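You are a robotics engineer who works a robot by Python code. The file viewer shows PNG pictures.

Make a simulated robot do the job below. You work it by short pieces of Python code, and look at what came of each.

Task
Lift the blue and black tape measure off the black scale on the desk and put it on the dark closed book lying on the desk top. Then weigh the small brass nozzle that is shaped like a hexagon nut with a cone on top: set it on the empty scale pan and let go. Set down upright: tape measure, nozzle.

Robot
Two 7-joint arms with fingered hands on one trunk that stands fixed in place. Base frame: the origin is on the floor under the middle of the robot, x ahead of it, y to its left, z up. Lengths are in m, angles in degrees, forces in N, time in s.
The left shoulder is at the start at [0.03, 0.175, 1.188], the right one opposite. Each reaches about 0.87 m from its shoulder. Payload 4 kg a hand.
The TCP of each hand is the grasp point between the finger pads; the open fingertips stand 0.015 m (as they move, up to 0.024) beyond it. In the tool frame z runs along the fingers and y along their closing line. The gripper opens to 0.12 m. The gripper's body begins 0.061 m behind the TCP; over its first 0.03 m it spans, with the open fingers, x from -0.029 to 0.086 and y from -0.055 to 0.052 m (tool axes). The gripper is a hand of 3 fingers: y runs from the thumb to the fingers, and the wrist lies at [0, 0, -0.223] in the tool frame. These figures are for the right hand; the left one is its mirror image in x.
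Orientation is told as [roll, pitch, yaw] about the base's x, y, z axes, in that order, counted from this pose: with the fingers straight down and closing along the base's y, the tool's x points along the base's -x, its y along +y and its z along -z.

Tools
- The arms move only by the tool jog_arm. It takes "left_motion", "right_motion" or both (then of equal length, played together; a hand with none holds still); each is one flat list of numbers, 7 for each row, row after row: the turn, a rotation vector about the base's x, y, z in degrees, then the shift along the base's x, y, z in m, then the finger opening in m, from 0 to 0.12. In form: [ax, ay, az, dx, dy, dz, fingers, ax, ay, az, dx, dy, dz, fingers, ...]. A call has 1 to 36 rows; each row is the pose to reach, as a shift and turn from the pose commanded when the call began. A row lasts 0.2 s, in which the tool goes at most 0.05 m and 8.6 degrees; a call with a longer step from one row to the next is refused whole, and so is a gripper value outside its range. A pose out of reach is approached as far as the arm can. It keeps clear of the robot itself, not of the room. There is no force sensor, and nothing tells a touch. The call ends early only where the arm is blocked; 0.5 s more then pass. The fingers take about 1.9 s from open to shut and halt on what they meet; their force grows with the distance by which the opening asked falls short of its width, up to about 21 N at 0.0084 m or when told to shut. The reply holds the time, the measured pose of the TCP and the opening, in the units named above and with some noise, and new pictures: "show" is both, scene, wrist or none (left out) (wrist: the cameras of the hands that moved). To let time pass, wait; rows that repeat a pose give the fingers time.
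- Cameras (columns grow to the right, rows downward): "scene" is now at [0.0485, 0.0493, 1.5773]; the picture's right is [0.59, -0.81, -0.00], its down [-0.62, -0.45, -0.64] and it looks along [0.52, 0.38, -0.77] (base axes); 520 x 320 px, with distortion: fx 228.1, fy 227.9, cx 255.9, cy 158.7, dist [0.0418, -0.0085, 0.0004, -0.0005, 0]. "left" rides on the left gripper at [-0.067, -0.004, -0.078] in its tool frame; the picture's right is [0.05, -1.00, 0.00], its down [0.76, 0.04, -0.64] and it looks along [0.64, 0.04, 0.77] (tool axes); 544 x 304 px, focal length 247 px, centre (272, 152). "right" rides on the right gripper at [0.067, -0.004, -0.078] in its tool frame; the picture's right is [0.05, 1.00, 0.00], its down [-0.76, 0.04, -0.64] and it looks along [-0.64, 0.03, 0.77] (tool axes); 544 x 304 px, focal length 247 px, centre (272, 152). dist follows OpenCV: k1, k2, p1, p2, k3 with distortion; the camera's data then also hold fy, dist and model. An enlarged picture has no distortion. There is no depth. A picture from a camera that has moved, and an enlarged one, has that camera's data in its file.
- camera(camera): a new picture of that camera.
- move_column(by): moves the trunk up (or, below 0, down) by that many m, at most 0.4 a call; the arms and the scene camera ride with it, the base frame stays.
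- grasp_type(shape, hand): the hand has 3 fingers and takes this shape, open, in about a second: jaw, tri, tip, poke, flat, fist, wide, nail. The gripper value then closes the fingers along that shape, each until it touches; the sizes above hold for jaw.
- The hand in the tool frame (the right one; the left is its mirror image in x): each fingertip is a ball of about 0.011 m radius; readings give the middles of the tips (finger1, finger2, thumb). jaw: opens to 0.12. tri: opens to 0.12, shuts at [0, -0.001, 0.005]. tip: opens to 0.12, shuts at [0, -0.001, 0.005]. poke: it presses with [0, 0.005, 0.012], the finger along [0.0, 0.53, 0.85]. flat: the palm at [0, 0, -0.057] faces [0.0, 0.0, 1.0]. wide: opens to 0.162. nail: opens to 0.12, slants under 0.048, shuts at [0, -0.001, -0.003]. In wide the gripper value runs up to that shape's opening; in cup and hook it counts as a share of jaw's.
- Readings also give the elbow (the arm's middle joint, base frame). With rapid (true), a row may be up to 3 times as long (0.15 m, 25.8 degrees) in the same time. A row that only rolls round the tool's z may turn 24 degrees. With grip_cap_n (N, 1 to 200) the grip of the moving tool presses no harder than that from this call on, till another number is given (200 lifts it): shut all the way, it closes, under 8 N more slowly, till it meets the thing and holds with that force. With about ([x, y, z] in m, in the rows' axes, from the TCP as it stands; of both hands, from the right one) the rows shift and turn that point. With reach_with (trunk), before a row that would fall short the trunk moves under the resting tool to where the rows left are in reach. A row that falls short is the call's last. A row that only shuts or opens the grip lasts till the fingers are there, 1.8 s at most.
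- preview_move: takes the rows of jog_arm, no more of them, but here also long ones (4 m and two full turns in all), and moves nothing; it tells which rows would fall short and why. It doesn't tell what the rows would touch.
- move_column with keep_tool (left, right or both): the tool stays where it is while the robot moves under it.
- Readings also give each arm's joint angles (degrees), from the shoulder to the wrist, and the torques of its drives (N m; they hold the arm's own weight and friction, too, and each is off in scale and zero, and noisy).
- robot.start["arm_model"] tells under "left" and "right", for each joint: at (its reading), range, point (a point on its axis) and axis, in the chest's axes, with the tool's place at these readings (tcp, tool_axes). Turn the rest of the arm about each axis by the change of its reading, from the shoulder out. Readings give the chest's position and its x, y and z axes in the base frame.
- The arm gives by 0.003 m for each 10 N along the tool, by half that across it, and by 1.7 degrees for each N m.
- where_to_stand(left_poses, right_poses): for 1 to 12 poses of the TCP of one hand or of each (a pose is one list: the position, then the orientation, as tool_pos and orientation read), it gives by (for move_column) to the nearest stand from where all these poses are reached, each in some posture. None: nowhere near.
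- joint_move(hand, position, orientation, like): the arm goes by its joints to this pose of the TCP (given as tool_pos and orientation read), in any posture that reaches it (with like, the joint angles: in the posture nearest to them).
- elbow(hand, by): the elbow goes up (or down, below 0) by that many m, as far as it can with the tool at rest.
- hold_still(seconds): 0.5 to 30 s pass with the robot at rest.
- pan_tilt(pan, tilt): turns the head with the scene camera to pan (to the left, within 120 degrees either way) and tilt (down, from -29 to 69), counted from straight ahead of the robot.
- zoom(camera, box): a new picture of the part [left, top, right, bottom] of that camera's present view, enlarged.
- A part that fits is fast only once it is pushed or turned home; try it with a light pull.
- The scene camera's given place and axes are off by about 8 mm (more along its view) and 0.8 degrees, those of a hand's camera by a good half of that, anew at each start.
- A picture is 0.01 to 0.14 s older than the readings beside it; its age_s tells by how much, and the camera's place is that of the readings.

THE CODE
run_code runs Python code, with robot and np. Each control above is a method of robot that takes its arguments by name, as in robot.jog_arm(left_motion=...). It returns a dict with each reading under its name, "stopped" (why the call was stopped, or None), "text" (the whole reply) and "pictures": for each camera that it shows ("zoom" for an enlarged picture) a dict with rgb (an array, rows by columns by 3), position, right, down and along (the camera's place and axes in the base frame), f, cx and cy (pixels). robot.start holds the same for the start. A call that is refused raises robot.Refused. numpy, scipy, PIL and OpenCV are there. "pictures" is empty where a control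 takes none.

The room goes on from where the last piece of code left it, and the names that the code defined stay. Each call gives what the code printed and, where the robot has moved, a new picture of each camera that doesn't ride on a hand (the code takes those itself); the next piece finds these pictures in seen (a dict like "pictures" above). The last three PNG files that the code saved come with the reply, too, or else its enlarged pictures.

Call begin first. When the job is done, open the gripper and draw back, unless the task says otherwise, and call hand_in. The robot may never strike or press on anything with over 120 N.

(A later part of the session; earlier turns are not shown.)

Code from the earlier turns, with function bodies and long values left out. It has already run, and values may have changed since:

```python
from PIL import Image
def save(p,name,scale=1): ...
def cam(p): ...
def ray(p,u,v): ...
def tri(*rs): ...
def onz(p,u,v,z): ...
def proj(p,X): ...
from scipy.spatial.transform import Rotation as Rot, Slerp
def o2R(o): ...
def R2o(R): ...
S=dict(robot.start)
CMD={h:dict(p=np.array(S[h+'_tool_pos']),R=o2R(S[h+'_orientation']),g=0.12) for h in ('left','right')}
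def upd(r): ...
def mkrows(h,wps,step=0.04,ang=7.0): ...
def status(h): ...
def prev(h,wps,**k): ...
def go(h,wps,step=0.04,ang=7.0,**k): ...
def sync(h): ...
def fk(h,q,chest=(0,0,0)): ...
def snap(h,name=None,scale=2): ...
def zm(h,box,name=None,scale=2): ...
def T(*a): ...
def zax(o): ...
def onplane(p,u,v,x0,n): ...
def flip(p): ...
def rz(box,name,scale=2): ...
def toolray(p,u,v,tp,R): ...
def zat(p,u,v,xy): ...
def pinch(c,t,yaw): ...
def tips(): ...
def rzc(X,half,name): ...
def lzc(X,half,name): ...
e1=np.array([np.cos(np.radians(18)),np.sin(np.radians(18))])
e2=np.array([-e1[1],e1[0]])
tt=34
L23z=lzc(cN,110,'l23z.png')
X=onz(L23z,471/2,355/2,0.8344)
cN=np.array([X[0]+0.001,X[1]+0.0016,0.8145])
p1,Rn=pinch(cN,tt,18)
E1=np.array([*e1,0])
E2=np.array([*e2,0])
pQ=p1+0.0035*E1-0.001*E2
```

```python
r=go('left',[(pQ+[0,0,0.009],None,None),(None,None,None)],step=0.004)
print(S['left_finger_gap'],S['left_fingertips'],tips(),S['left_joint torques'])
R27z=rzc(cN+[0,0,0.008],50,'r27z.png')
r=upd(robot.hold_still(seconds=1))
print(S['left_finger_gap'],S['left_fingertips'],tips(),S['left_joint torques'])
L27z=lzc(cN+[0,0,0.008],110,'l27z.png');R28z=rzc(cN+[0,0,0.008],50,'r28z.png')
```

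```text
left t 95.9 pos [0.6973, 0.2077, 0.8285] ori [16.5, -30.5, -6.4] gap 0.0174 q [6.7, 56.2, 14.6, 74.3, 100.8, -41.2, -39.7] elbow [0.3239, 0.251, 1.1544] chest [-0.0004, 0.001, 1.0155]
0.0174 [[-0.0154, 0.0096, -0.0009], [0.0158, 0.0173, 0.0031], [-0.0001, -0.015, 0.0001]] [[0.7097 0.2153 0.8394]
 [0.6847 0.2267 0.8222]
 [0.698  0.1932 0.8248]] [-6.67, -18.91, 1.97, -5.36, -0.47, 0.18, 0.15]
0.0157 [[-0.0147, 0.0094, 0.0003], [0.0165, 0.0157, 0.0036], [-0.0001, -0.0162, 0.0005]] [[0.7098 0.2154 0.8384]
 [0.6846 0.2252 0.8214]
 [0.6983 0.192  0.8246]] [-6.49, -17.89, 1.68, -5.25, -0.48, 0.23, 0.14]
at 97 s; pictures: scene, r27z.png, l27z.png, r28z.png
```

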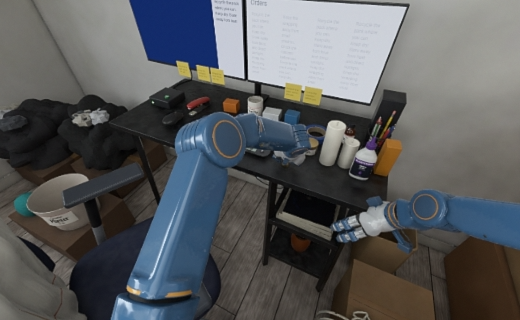

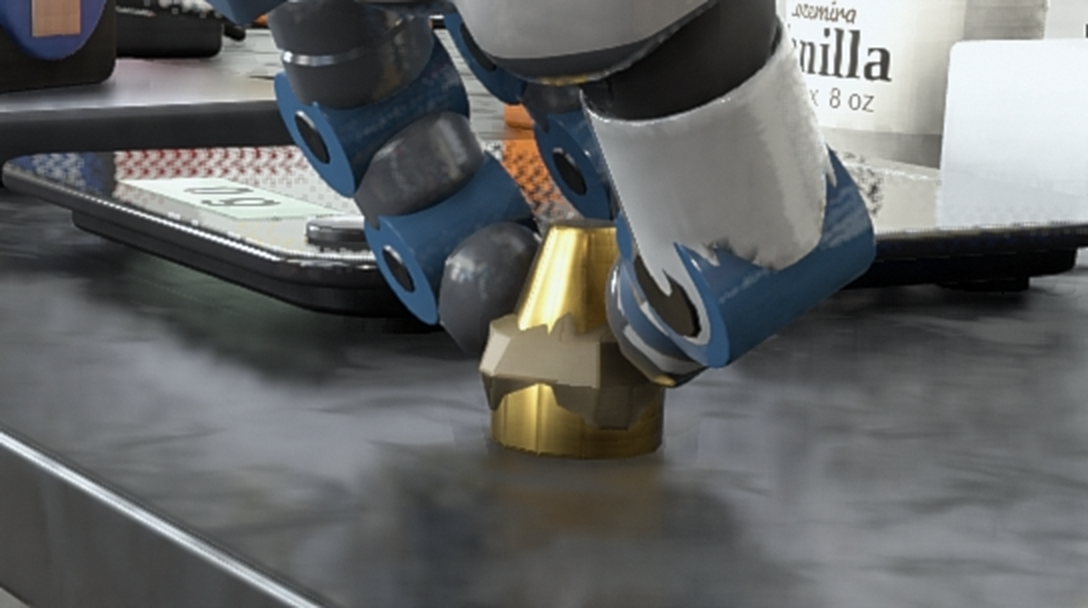

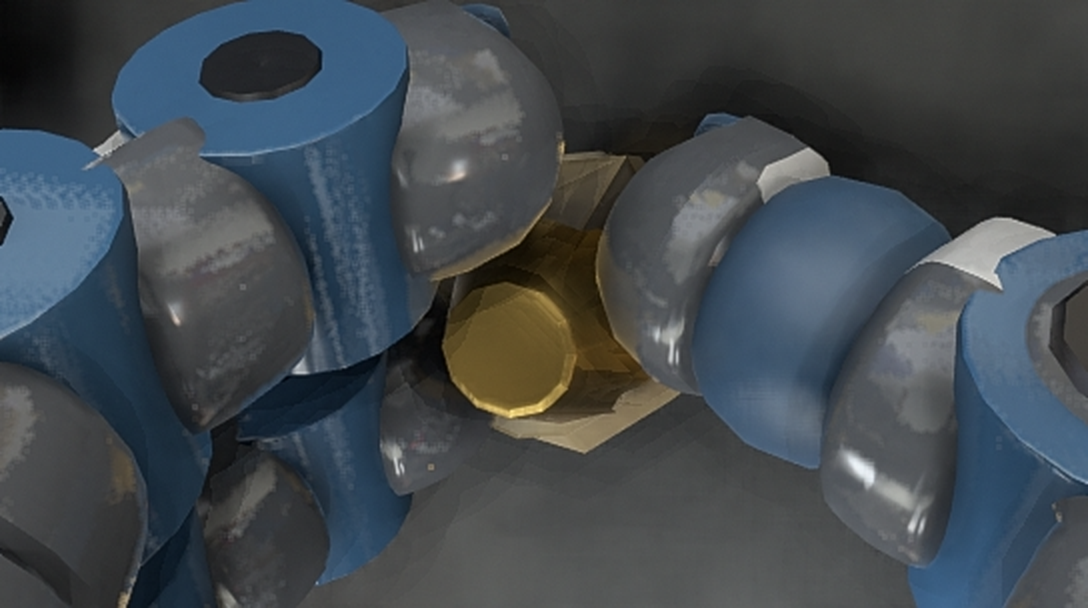

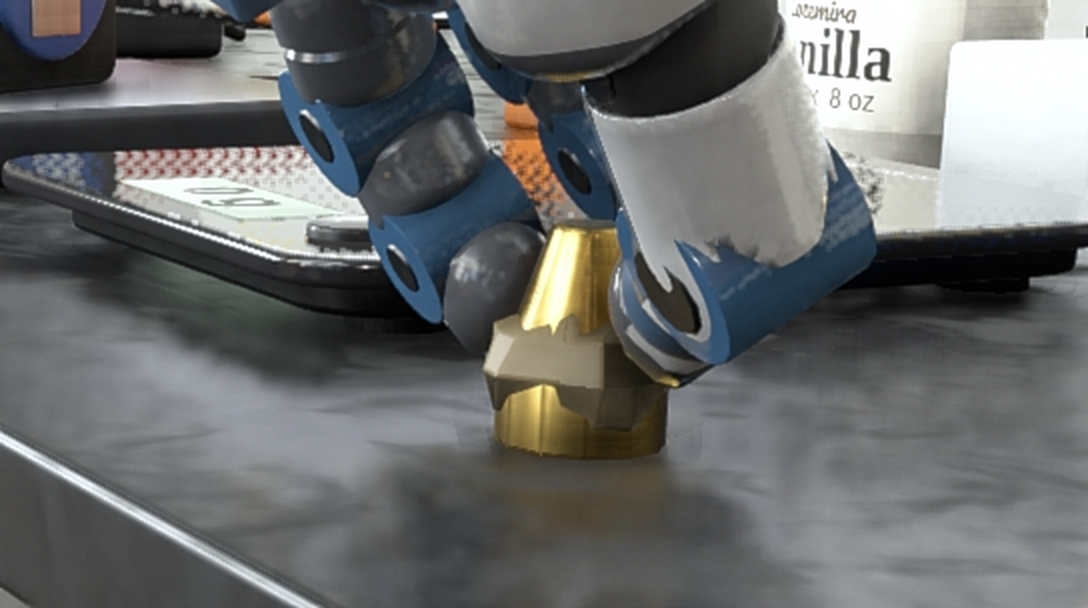

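```python
r=go('left',[(None,None,0.02),(None,None,0.03),(None,None,0.038),(None,None,0.038)])
r=go('left',[(pQ+[0,0,0.003],None,None),(None,None,None)],step=0.003)
def avg(n=4):
    F=[];P=[];G=[];Tq=[]
    for i in range(n):
        upd(robot.hold_still(seconds=0.5));F.append(S['left_fingertips']);P.append(S['left_tool_pos']);G.append(S['left_finger_gap']);Tq.append(S['left_joint torques'])
    F=np.mean(F,0);P=np.mean(P,0);W=P+(o2R(S['left_orientation'])@F.T).T
    print('gap',np.round(G,4),'tips',(F*1000).round(1).tolist(),'z',W[:,2].round(4),'dist',np.linalg.norm(F[1]-F[2]).round(4),'tq2',np.mean(Tq,0)[1].round(2))
r=go('left',[(None,None,0.034),(None,None,0.012),(None,None,0.012)],grip_cap_n=1.5)
avg(6)
L28z=lzc(cN,110,'l28z.png');R29z=rzc(cN+[0,0,0.008],50,'r29z.png')
```

```text
left t 98.8 pos [0.6977, 0.2077, 0.828] ori [16.4, -30.6, -6.5] gap 0.0374 q [6.7, 56.2, 14.6, 74.2, 100.8, -41.1, -39.7] elbow [0.3239, 0.251, 1.1544] chest [-0.0003, 0.0011, 1.0155]
left t 99.5 pos [0.6982, 0.2076, 0.8243] ori [16.5, -30.6, -6.3] gap 0.0381 q [6.7, 56.8, 14.4, 74.0, 100.4, -40.7, -39.3] elbow [0.3249, 0.2525, 1.15] chest [-0.0006, 0.001, 1.0155]
left t 105.3 pos [0.6994, 0.2071, 0.825] ori [16.4, -30.6, -6.3] gap 0.0346 q [6.8, 56.8, 14.4, 74.0, 100.4, -40.7, -39.3] elbow [0.3249, 0.2525, 1.15] chest [-0.0005, 0.001, 1.0155]
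gap [0.0346 0.0346 0.0346 0.0346 0.0346 0.0346] tips [[-14.8, 26.8, 5.7], [14.3, 27.5, 5.0], [0.4, -27.8, 2.9]] z [0.8343 0.8203 0.8156] dist 0.0571 tq2 -17.79
at 115 s; pictures: scene, l28z.png, r29z.png
```

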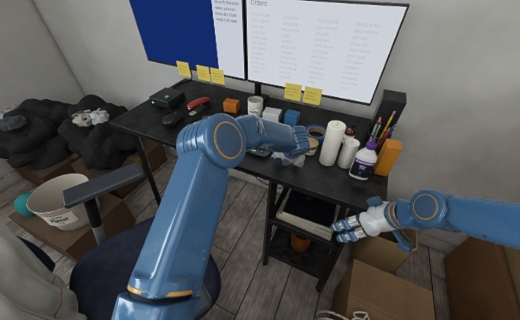

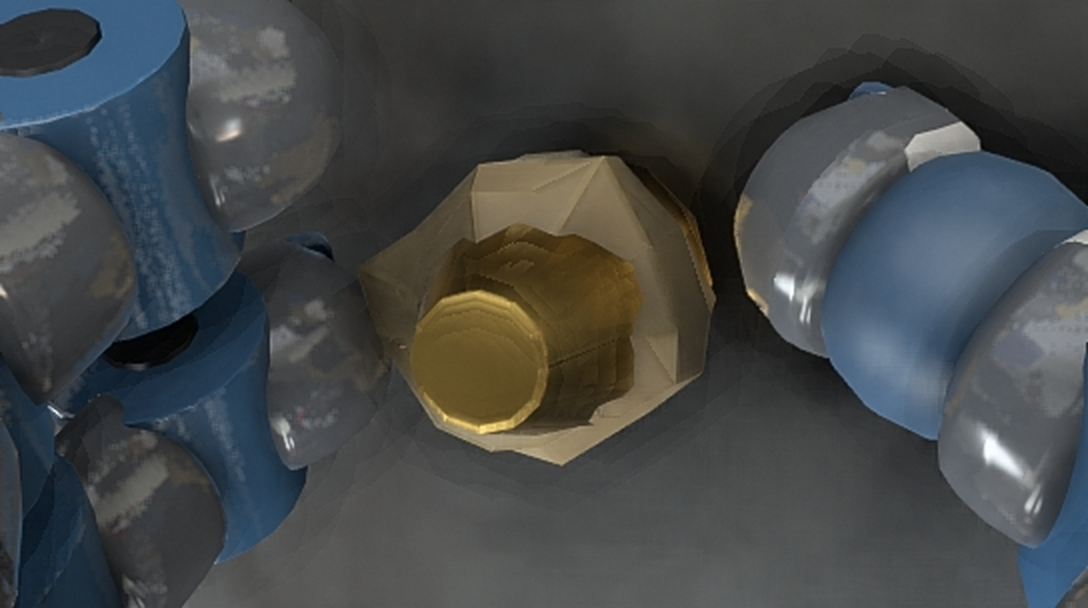

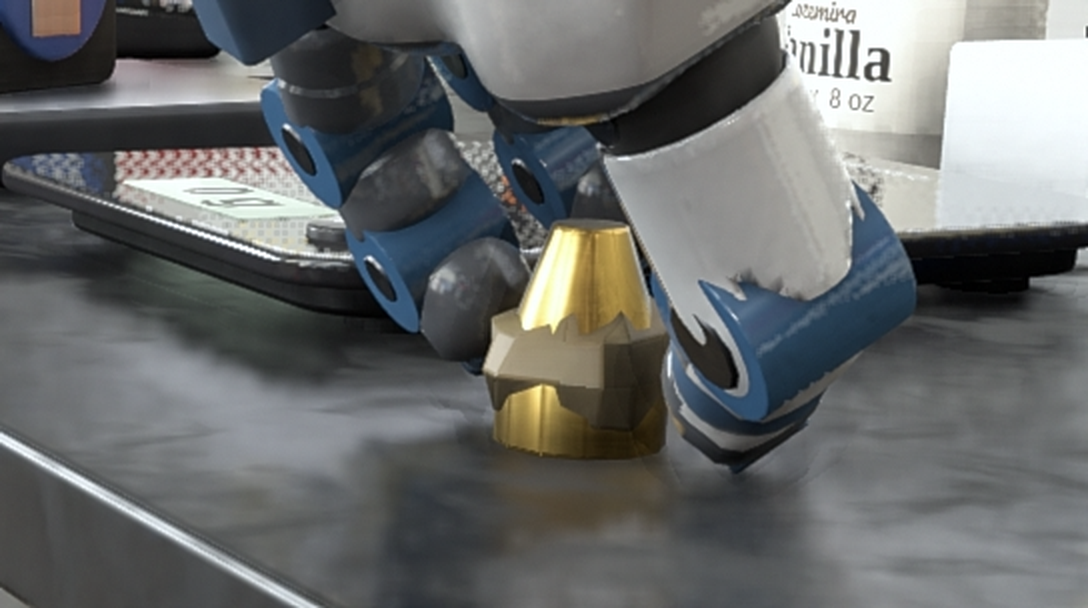

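```python
r=go('left',[(None,None,0.038),(pQ+[0,0.001,0.005],None,None),(None,None,None)],step=0.003)
r=go('left',[(None,None,0.012),(None,None,0.012)],grip_cap_n=2)
avg(4)
L29z=lzc(cN,110,'l29z.png');R30z=rzc(cN+[0,0,0.008],50,'r30z.png')
```

```text
left t 118.5 pos [0.6993, 0.2081, 0.8256] ori [16.5, -30.5, -6.3] gap 0.0391 q [6.9, 56.7, 14.4, 74.1, 100.5, -40.8, -39.4] elbow [0.325, 0.2546, 1.1515] chest [-0.0004, 0.0011, 1.0155]
left t 119.5 pos [0.6995, 0.2077, 0.8251] ori [16.6, -30.6, -6.5] gap 0.0213 q [6.8, 56.7, 14.4, 74.0, 100.4, -40.8, -39.4] elbow [0.3243, 0.2534, 1.1517] chest [-0.0003, 0.0011, 1.0155]
gap [0.0208 0.0208 0.0208 0.0208] tips [[-15.3, 18.9, 4.4], [15.0, 20.8, 5.5], [-1.0, -22.7, 3.6]] z [0.8341 0.8182 0.8173] dist 0.0464 tq2 -19.22
at 122 s; pictures: scene, l29z.png, r30z.png
```

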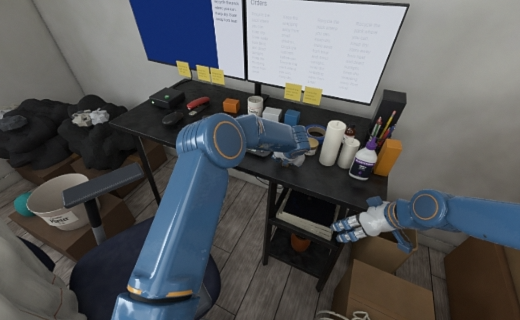

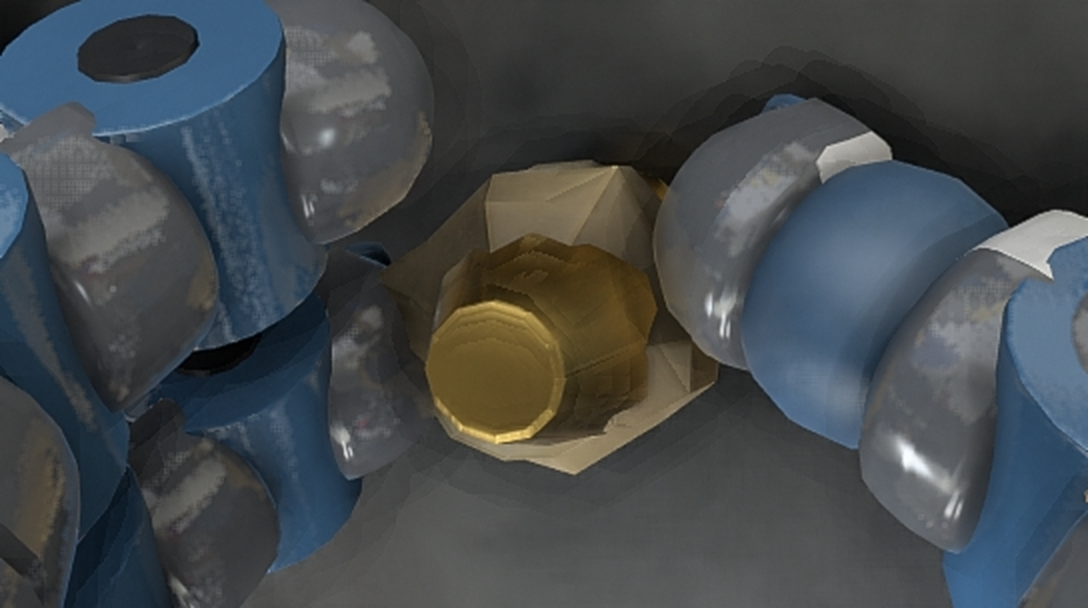

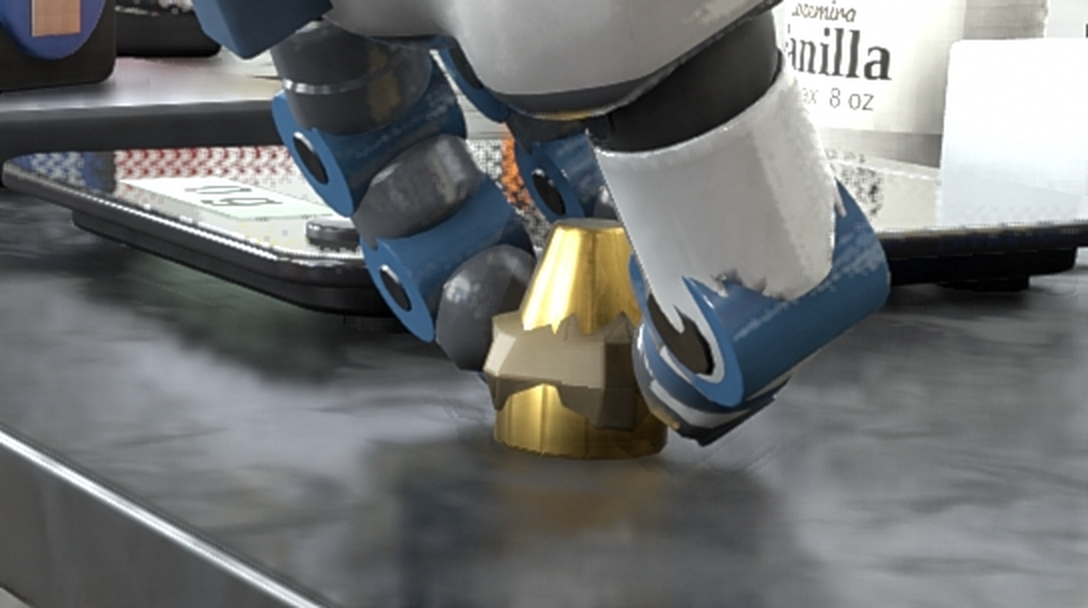

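```python
ims=[]
for dz in (0.0075,0.010,0.0125,0.015):
    r=go('left',[(pQ+[0,0.001,dz],None,None),(None,None,None)])
    avg(4)
    ims.append(rzc(cN+[0,0,0.008],50,'tmp.png')['rgb'])
Image.fromarray(np.concatenate([np.concatenate(ims[:2],1),np.concatenate(ims[2:],1)],0)).save('prof.png')
```

```text
left t 122.0 pos [0.6991, 0.2077, 0.8281] ori [16.6, -30.6, -6.5] gap 0.0204 q [6.8, 56.4, 14.5, 74.2, 100.6, -41.0, -39.5] elbow [0.325, 0.2517, 1.1536] chest [-0.0004, 0.0011, 1.0155]
gap [0.0204 0.0204 0.0204 0.0204] tips [[-15.3, 18.9, 4.4], [14.4, 19.2, 3.9], [-0.3, -21.3, 3.0]] z [0.837  0.8224 0.8207] dist 0.0431 tq2 -19.05
left t 124.5 pos [0.6983, 0.2084, 0.8306] ori [16.5, -30.5, -6.4] gap 0.0206 q [6.8, 56.1, 14.7, 74.2, 100.8, -41.2, -39.9] elbow [0.325, 0.2543, 1.156] chest [-0.0004, 0.0011, 1.0155]
gap [0.0182 0.0172 0.0171 0.0171] tips [[-14.6, 17.6, 4.5], [15.2, 19.0, 5.0], [-0.4, -20.3, 3.2]] z [0.8388 0.8236 0.8233] dist 0.0423 tq2 -19.09
left t 127.1 pos [0.6998, 0.2086, 0.8335] ori [16.5, -30.5, -6.3] gap 0.0166 q [6.8, 55.8, 14.9, 74.1, 101.2, -41.5, -40.3] elbow [0.3265, 0.2545, 1.1548] chest [-0.0004, 0.0011, 1.0155]
gap [0.0153 0.0149 0.0141 0.0135] tips [[-15.2, 17.1, 5.0], [15.8, 18.0, 4.3], [-0.2, -19.2, 3.5]] z [0.8413 0.8264 0.8261] dist 0.0405 tq2 -19.09
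left t 129.9 pos [0.6978, 0.2091, 0.8361] ori [16.4, -30.5, -6.3] gap 0.0146 q [6.9, 55.5, 15.0, 74.4, 101.3, -41.6, -40.5] elbow [0.3243, 0.2511, 1.1569] chest [-0.0003, 0.0011, 1.0155]
gap [0.0146 0.0146 0.0146 0.0146] tips [[-14.9, 16.0, 4.7], [15.7, 16.5, 4.1], [0.0, -18.1, 2.8]] z [0.8438 0.8289 0.8295] dist 0.038 tq2 -19.15
at 132 s; pictures: scene, tmp.png, prof.png
```

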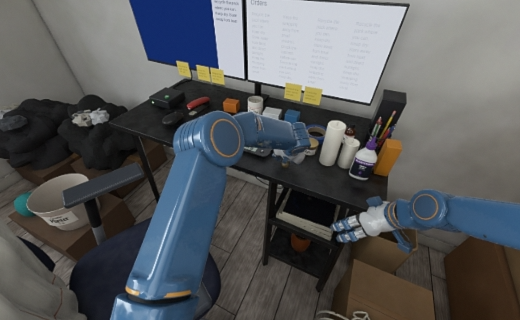

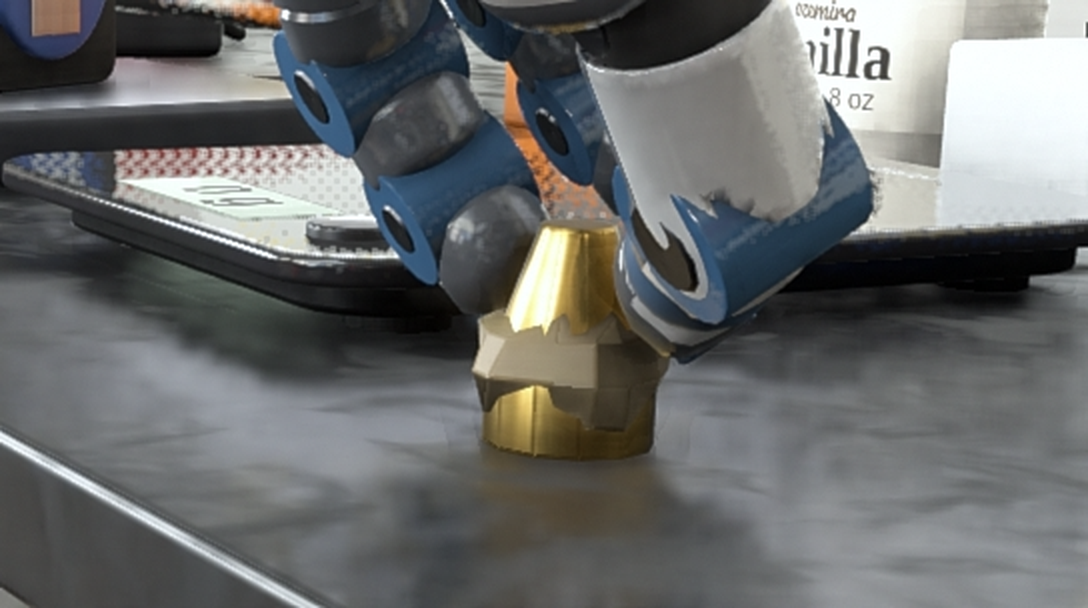

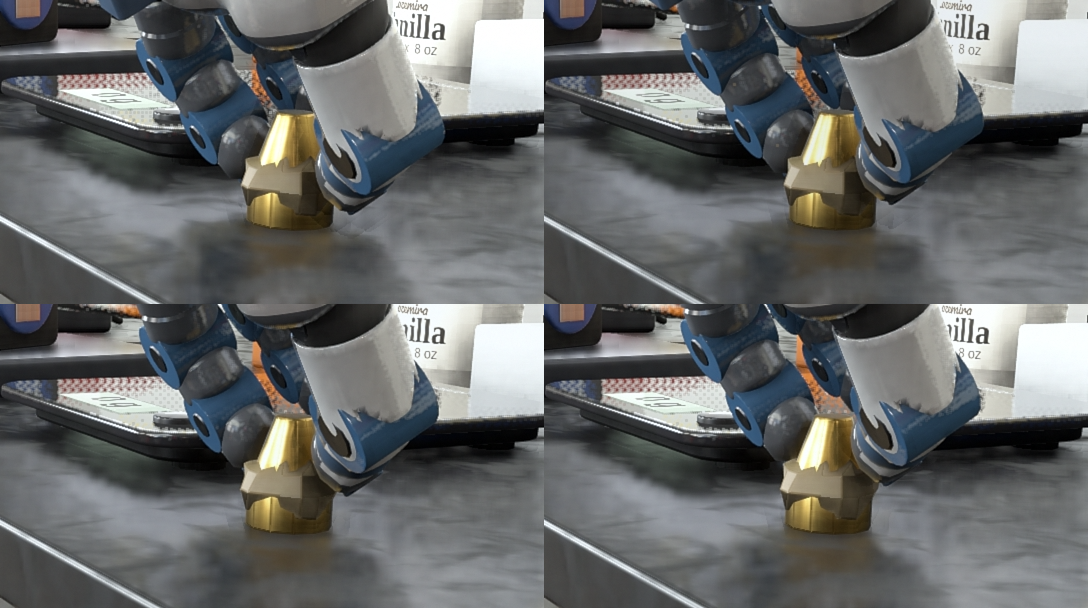

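```python
r=go('left',[(None,None,0.025),(None,None,0.05),(None,None,0.05)],grip_cap_n=200)
r=go('left',[(CMD['left']['p']+[0,0,0.05],None,None)],step=0.01)
LN=snap('left')
oV=[0,0,62]
prev('left',[([0.575,0.12,0.895],oV,None)])
prev('left',[([0.575,0.12,0.895],[0,0,62-180],None)])
```

```text
left t 133.9 pos [0.6977, 0.209, 0.8362] ori [16.5, -30.6, -6.4] gap 0.0502 q [6.9, 55.5, 15.0, 74.4, 101.3, -41.6, -40.5] elbow [0.3243, 0.2511, 1.1569] chest [-0.0003, 0.0011, 1.0155]
left t 135.4 pos [0.6982, 0.2082, 0.8863] ori [16.5, -30.6, -6.4] gap 0.0502 q [6.7, 51.5, 18.0, 73.6, 105.6, -45.9, -45.8] elbow [0.3119, 0.2572, 1.1798] chest [-0.0003, 0.0011, 1.0155]
11 rows: every row is in reach
left fingertips at the last pose, as now bent (base frame): [[0.551, 0.149, 0.89], [0.536, 0.122, 0.891], [0.607, 0.102, 0.892]]
18 rows: every row is in reach
left fingertips at the last pose, as now bent (base frame): [[0.598, 0.09, 0.89], [0.613, 0.117, 0.891], [0.542, 0.137, 0.892]]
at 135 s; pictures: scene
```

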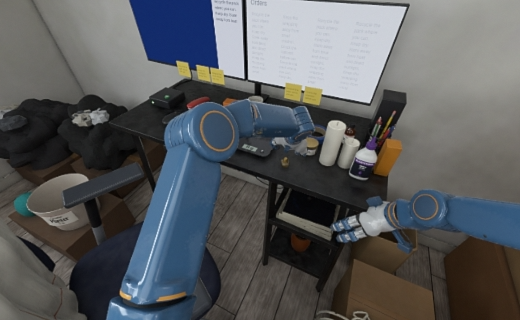

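```python
print(cam(robot.camera(camera='right')['pictures']['right']))
r=go('left',[([0.59,0.15,0.895],[0,0,66],None),(None,None,None)],step=0.02,ang=5)
PS={}
for sh in ('jaw','tip','nail'):
    r=upd(robot.grasp_type(shape=sh,hand='left'));CMD['left']['g']=0.12
    ims=[]
    for g in (0.04,0.02):
        r=go('left',[(None,None,g),(None,None,g)]);upd(robot.hold_still(seconds=0.5));print(sh,g,S['left_fingertips'])
        p=rzc(np.array(S['left_tool_pos'])+[0,0,0.012],50,'tmp.png');PS[sh,g]=p;ims.append(p['rgb'])
    Image.fromarray(np.concatenate(ims,0)).resize((1088,1216),Image.LANCZOS).save(sh+'_s.png')
```

```text
{'position': array([ 0.4591, -0.1471,  0.8928]), 'right': array([-0.8628,  0.5046, -0.0309]), 'down': array([0.1304, 0.2811, 0.9508]), 'along': array([ 0.4885,  0.8164, -0.3083]), 'f': 247.4, 'cx': 272.0, 'cy': 152.0, 'age_s': 0.024}
left t 139.3 pos [0.5905, 0.1493, 0.8957] ori [0.1, -0.2, 65.9] gap 0.0502 q [5.6, 50.2, 21.6, 68.7, 141.3, -71.6, 0.4] elbow [0.3106, 0.2517, 1.1888] chest [-0.0004, 0.0003, 1.0189]
left t 142.5 pos [0.5906, 0.1494, 0.8957] ori [0.1, -0.2, 65.9] gap 0.0405 q [5.6, 50.2, 21.6, 68.6, 141.2, -71.6, 0.4] elbow [0.3106, 0.2517, 1.1888] chest [-0.0004, 0.0003, 1.0189]
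jaw 0.04 [[-0.0149, 0.0311, 0.0049], [0.0159, 0.0302, 0.0043], [0.0004, -0.0316, 0.0034]]
left t 144.8 pos [0.5906, 0.1494, 0.8957] ori [0.1, -0.2, 65.9] gap 0.0185 q [5.6, 50.2, 21.6, 68.6, 141.2, -71.6, 0.4] elbow [0.3106, 0.2517, 1.1888] chest [-0.0004, 0.0003, 1.0189]
jaw 0.02 [[-0.0153, 0.0197, 0.0045], [0.0148, 0.0202, 0.0048], [0.0002, -0.022, 0.0031]]
left t 148.6 pos [0.5906, 0.1494, 0.8957] ori [0.1, -0.2, 65.9] gap 0.0395 q [5.6, 50.2, 21.6, 68.6, 141.2, -71.6, 0.4] elbow [0.3106, 0.2517, 1.1888] chest [-0.0004, 0.0003, 1.0189]
tip 0.04 [[-0.0148, 0.0305, 0.0041], [0.0149, 0.0301, 0.0041], [-0.0001, -0.0323, 0.004]]
left t 150.6 pos [0.5906, 0.1494, 0.8957] ori [0.1, -0.2, 65.9] gap 0.0207 q [5.6, 50.2, 21.6, 68.6, 141.2, -71.6, 0.4] elbow [0.3106, 0.2517, 1.1888] chest [-0.0004, 0.0003, 1.0189]
tip 0.02 [[-0.015, 0.0205, 0.0055], [0.0151, 0.0216, 0.0057], [-0.0004, -0.0221, 0.0035]]
left t 154.2 pos [0.5906, 0.1494, 0.8957] ori [0.1, -0.2, 65.9] gap 0.0394 q [5.6, 50.2, 21.6, 68.6, 141.2, -71.6, 0.4] elbow [0.3106, 0.2517, 1.1888] chest [-0.0004, 0.0003, 1.0189]
nail 0.04 [[-0.0153, 0.0306, -0.0035], [0.0151, 0.0307, -0.0036], [-0.0004, -0.0319, -0.0047]]
left t 156.3 pos [0.5906, 0.1494, 0.8957] ori [0.1, -0.2, 65.9] gap 0.0204 q [5.6, 50.2, 21.6, 68.6, 141.2, -71.6, 0.4] elbow [0.3106, 0.2517, 1.1888] chest [-0.0004, 0.0003, 1.0189]
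nail 0.02 [[-0.0152, 0.0201, -0.0031], [0.0148, 0.0199, -0.0039], [-0.0006, -0.0211, -0.0049]]
at 157 s; pictures: scene, tip_s.png, tmp.png, nail_s.png
```

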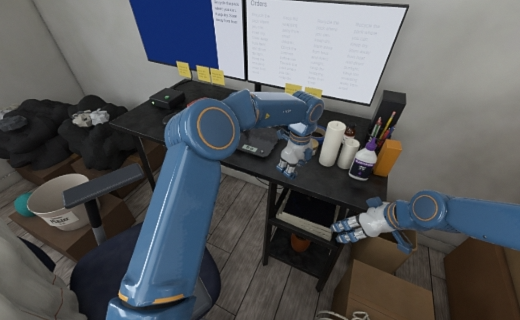

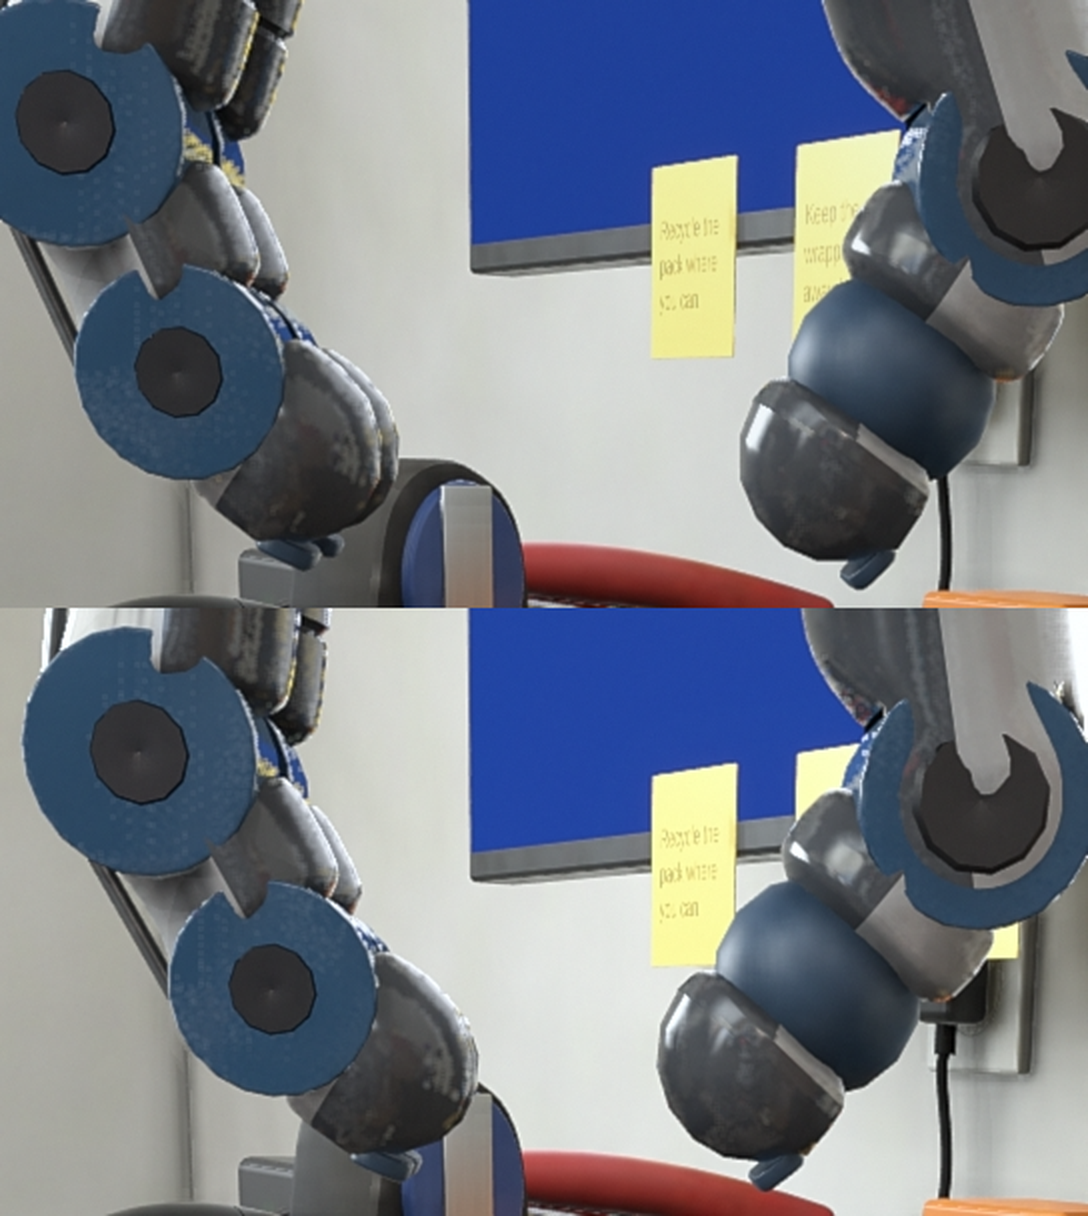

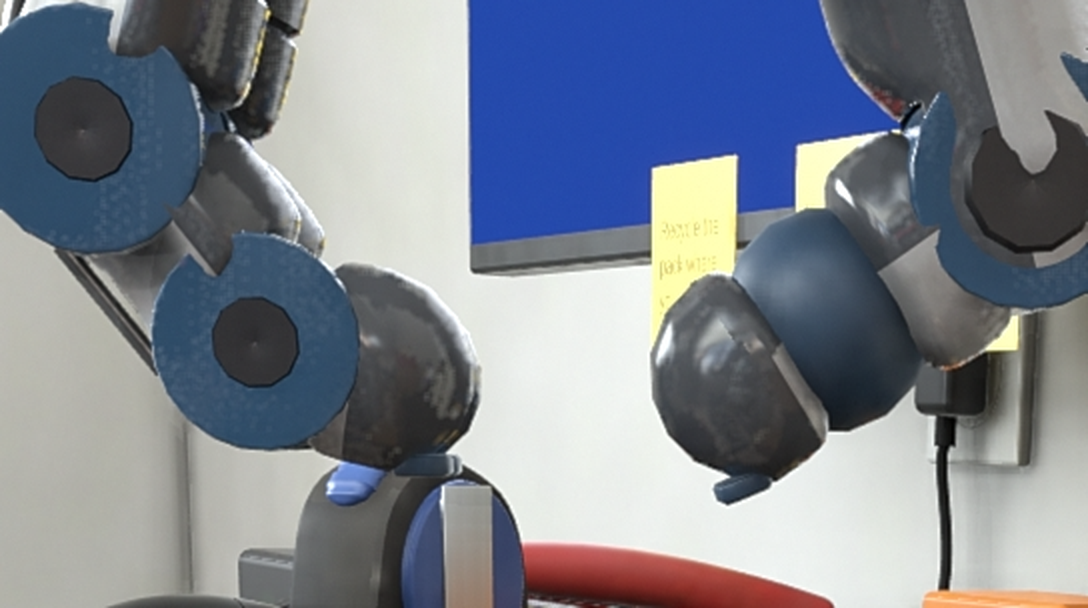

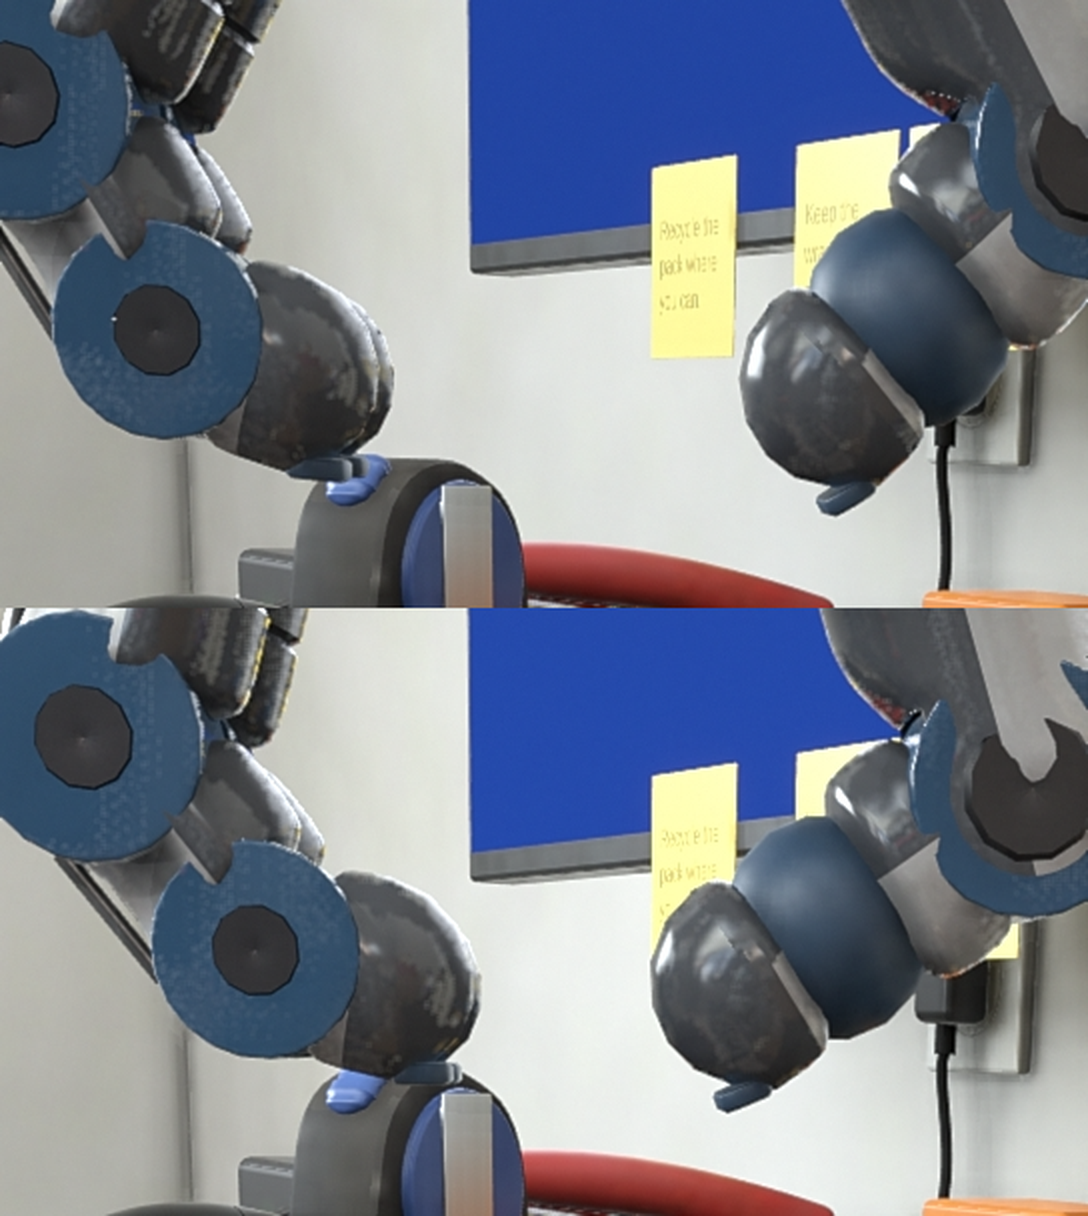

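```python
def lean(c,alpha,yaw,cp=np.array([0,0.0014,-0.004])):
    # fingers on the robot's side; wrist leans toward the robot by alpha; yaw = direction away from robot
    R=Rot.from_euler('z',yaw,degrees=True).as_matrix()@Rot.from_euler('y',-alpha,degrees=True).as_matrix()@o2R([0,0,90])
    return np.array(c)-R@cp,R
X=onz(L29z,495/2,371/2,0.8344);print(X)
cN=np.array([0.690,0.2095,0.814])
pa,Ra=lean(cN,9,3);print(pa,R2o(Ra),np.linalg.norm(pa-0.223*Ra[:,2]-[0.03,0.175,1.019]))
prev('left',[(pa+[0,0,0.06],Ra,0.04),(pa,None,None)])
for c,al in (([0.737,0.312,0.831],22),([0.745,0.33,0.831],25),([0.76,0.345,0.831],30)):
    pb,Rb=lean(c,al,11);print(np.linalg.norm(pb-0.223*Rb[:,2]-[0.03,0.175,1.019]))
    prev('left',[(pa+[0,0,0.06],Ra,0.04),(pb+[0,0,0.025],Rb,None),(pb,None,None)])
```

```text
[0.6893 0.2085 0.8344]
[0.69200575 0.20960512 0.81026825] [-9.  0. 93.] 0.6281304042033804
7 rows: every row is in reach
left fingertips at the last pose, as now bent (base frame): [[0.671, 0.223, 0.81], [0.672, 0.193, 0.811], [0.711, 0.21, 0.819]]
0.6396003305660324
9 rows: every row is in reach
left fingertips at the last pose, as now bent (base frame): [[0.717, 0.323, 0.823], [0.722, 0.294, 0.824], [0.757, 0.316, 0.84]]
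0.6404430727285414
10 rows: every row is in reach
left fingertips at the last pose, as now bent (base frame): [[0.726, 0.341, 0.822], [0.731, 0.312, 0.823], [0.764, 0.334, 0.841]]
0.6413357135218001
10 rows: every row is in reach
left fingertips at the last pose, as now bent (base frame): [[0.741, 0.356, 0.821], [0.747, 0.327, 0.822], [0.778, 0.348, 0.843]]
at 157 s; pictures: scene
```

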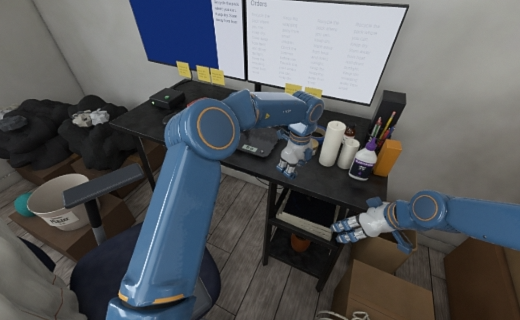

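```python
r=go('left',[(pa+[0,0,0.075],Ra,0.04),(pa+[0,0,0.04],None,None),(None,None,None)],step=0.015,ang=5)
print(S['left_fingertips'],tips(),S['left_joint torques'])
L30z=lzc(cN+[0,0,0.005],110,'l30z.png');R31z=rzc(cN+[0,0,0.018],60,'r31z.png')
```

```text
left t 159.3 pos [0.6908, 0.2109, 0.8496] ori [-8.8, -0.3, 93.1] gap 0.0408 q [6.4, 67.7, 17.8, 36.5, 140.7, -71.0, 12.0] elbow [0.3548, 0.2312, 1.1014] chest [-0.0003, 0.0003, 1.0189]
[[-0.0149, 0.0304, -0.0031], [0.0147, 0.0314, -0.0026], [0.0002, -0.0323, -0.0048]] [[0.6595 0.2241 0.8481]
 [0.6602 0.1945 0.8473]
 [0.722  0.2123 0.8593]] [-7.65, -20.71, 1.21, -6.38, -0.33, 0.15, 0.03]
at 159 s; pictures: scene, l30z.png, r31z.png
```

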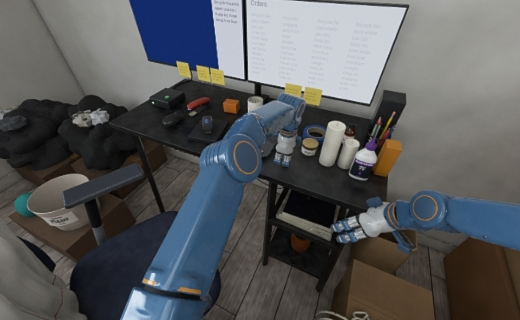

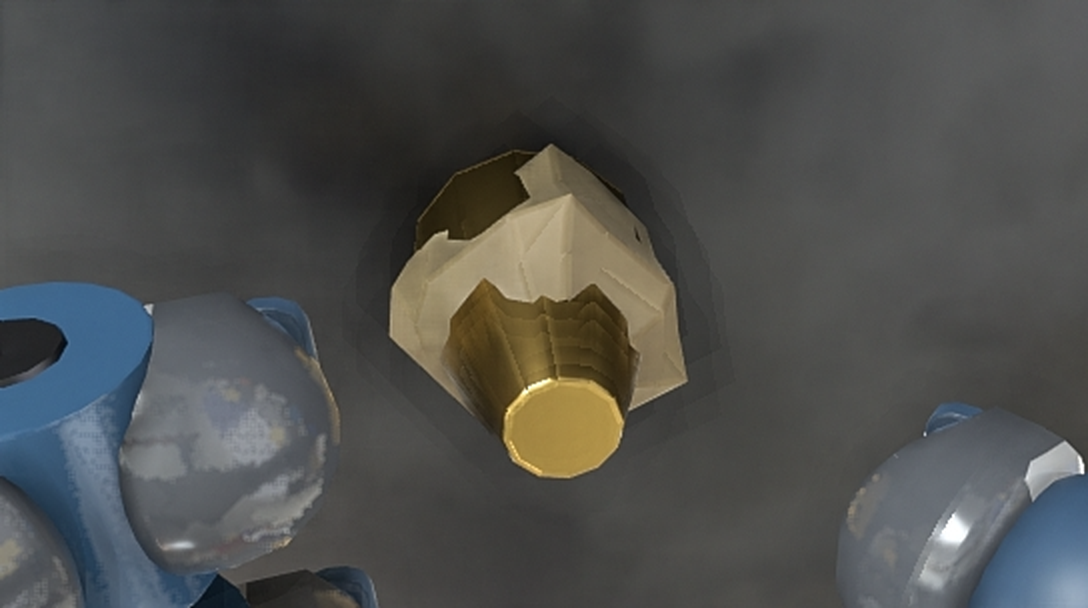

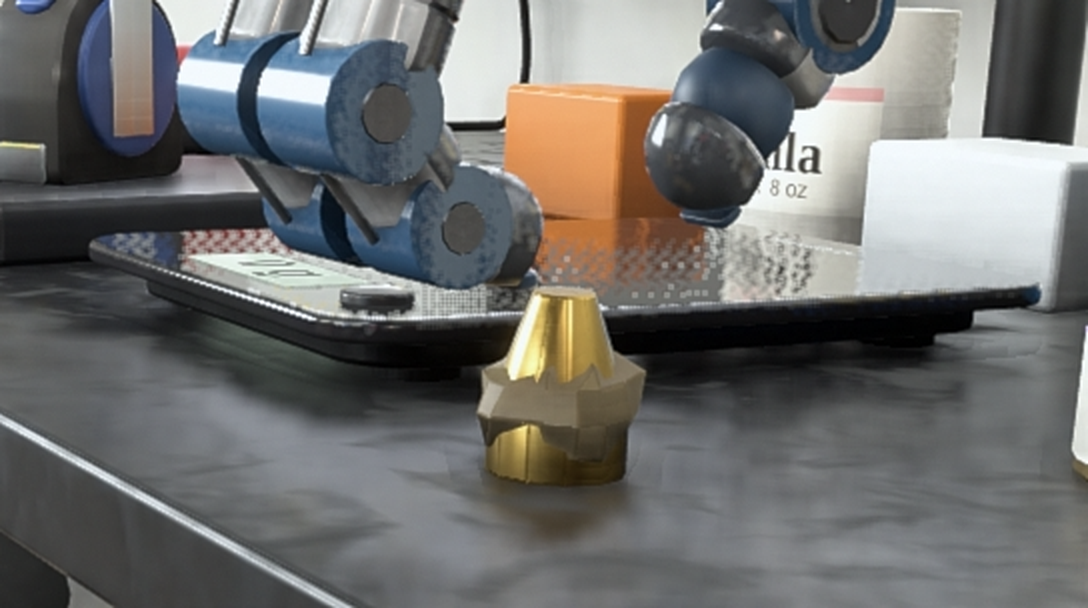

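```python
print(onz(L30z,563/2,427/2,0.8344),T((L30z,563,427),(L29z,495,371)))
r=go('left',[(pa+[0,0,0.009],None,None),(None,None,None)],step=0.006)
print(S['left_fingertips'],tips(),S['left_joint torques'])
L31z=lzc(cN+[0,0,0.005],120,'l31z.png');R32z=rzc(cN+[0,0,0.008],50,'r32z.png')
for t_ in tips(): print(t_,'L',2*proj(L31z,t_),'R',2*proj(R32z,t_))
```

```text
[0.6896 0.205  0.8344] (array([0.6897, 0.2074, 0.8373]), [0.0005, 0.0005])
left t 160.8 pos [0.6935, 0.21, 0.8188] ori [-8.7, -0.3, 93.1] gap 0.0408 q [7.6, 69.7, 17.7, 38.2, 139.8, -67.5, 12.9] elbow [0.3533, 0.2313, 1.086] chest [-0.0002, 0.0004, 1.0189]
[[-0.0149, 0.0304, -0.0031], [0.0147, 0.0314, -0.0026], [0.0002, -0.0323, -0.0048]] [[0.6622 0.2232 0.8173]
 [0.6629 0.1936 0.8165]
 [0.7247 0.2114 0.8284]] [-7.76, -21.76, 1.27, -5.6, -0.23, 0.26, 0.13]
[0.6622 0.2232 0.8173] L [208.92908808 199.1244634 ] R [335.46249551 320.9270946 ]
[0.6629 0.1936 0.8165] L [277.25083947 440.03569154] R [434.14879371 359.2589532 ]
[0.7247 0.2114 0.8284] L [953.25989819 317.99894633] R [704.42842353 242.18559527]
at 161 s; pictures: scene, l31z.png, r32z.png
```

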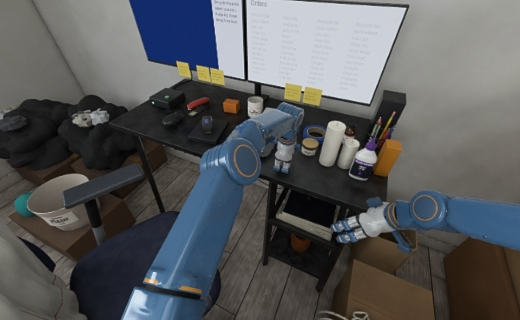

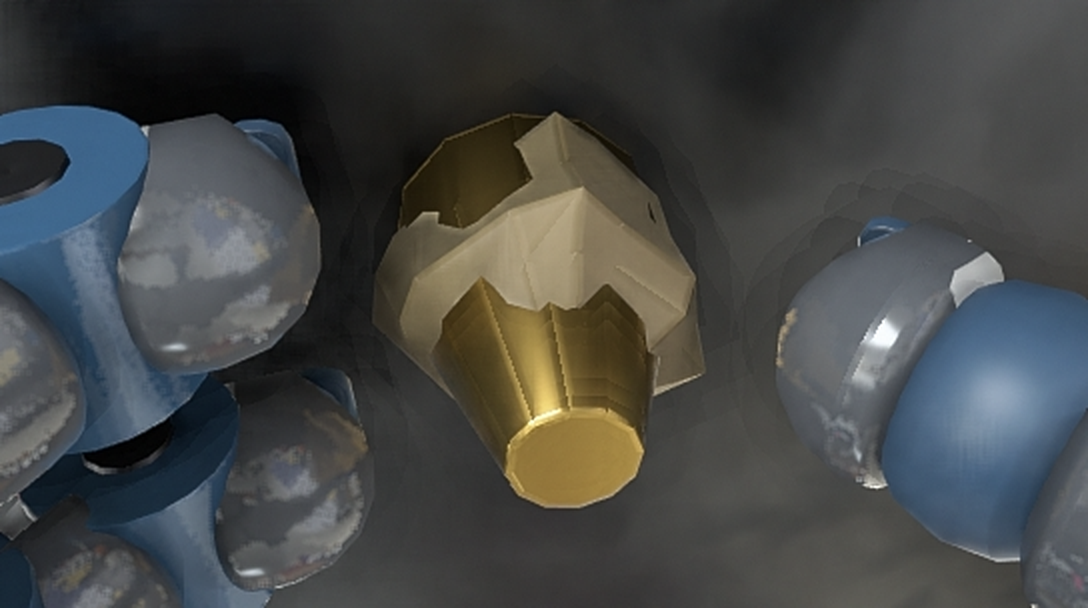

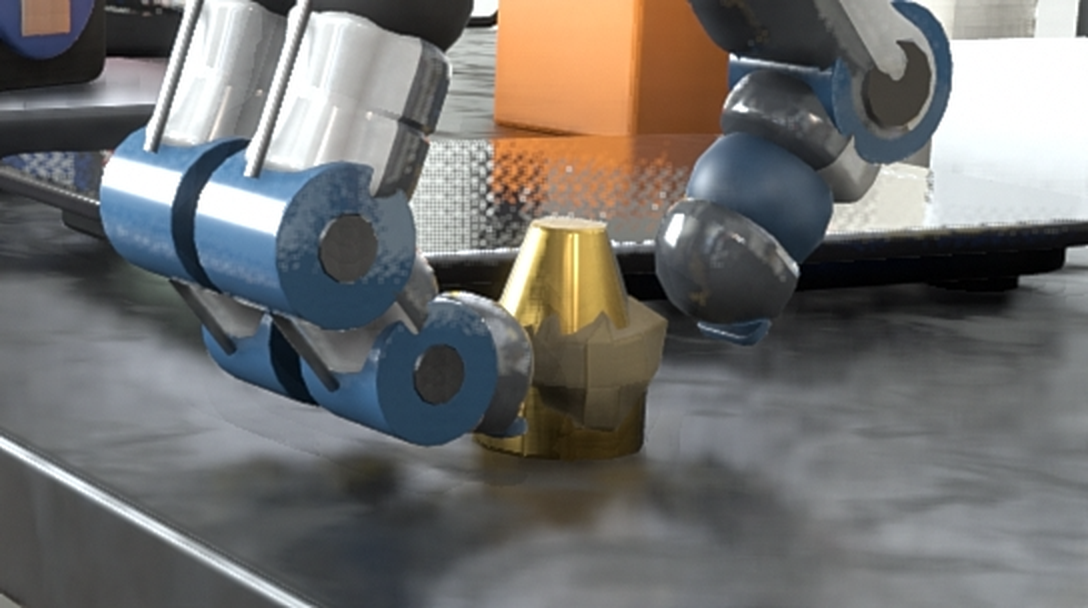

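```python
pA=pa+np.array([0.001,0,0])
r=go('left',[(None,None,0.029),(pA+[0,0,0.003],None,None),(pA+[0,0,0.0005],None,None),(None,None,None)],step=0.003)
print(S['left_fingertips'],tips(),S['left_joint torques'])
R33z=rzc(cN+[0,0,0.008],50,'r33z.png')
r=go('left',[(None,None,0.0),(None,None,0.0)],grip_cap_n=12)
avg(2)
L32z=lzc(cN+[0,0,0.005],120,'l32z.png');R34z=rzc(cN+[0,0,0.008],50,'r34z.png')
```

```text
left t 162.9 pos [0.6917, 0.2073, 0.8107] ori [-8.7, -0.3, 93.1] gap 0.0293 q [7.7, 70.4, 17.7, 38.1, 139.6, -66.9, 13.0] elbow [0.3565, 0.2332, 1.0809] chest [-0.0005, 0.0002, 1.0189]
[[-0.0146, 0.0254, -0.0036], [0.0144, 0.0244, -0.0046], [-0.0001, -0.0258, -0.0048]] [[0.6653 0.2205 0.8105]
 [0.6677 0.1916 0.8115]
 [0.7164 0.2087 0.8193]] [-7.38, -19.38, 1.19, -5.62, -0.26, 0.04, 0.07]
left t 164.2 pos [0.6916, 0.207, 0.8112] ori [-8.7, -0.3, 93.1] gap 0.0185 q [7.6, 70.4, 17.7, 38.1, 139.6, -66.9, 13.0] elbow [0.3565, 0.2332, 1.0809] chest [-0.0006, 0.0002, 1.0189]
gap [0.0184 0.0183] tips [[-15.9, 21.3, -2.5], [17.1, 17.5, -4.2], [0.1, -19.1, -5.5]] z [0.8126 0.8147 0.8216] dist 0.0404 tq2 -19.71
at 165 s; pictures: scene, r33z.png, l32z.png, r34z.png
```

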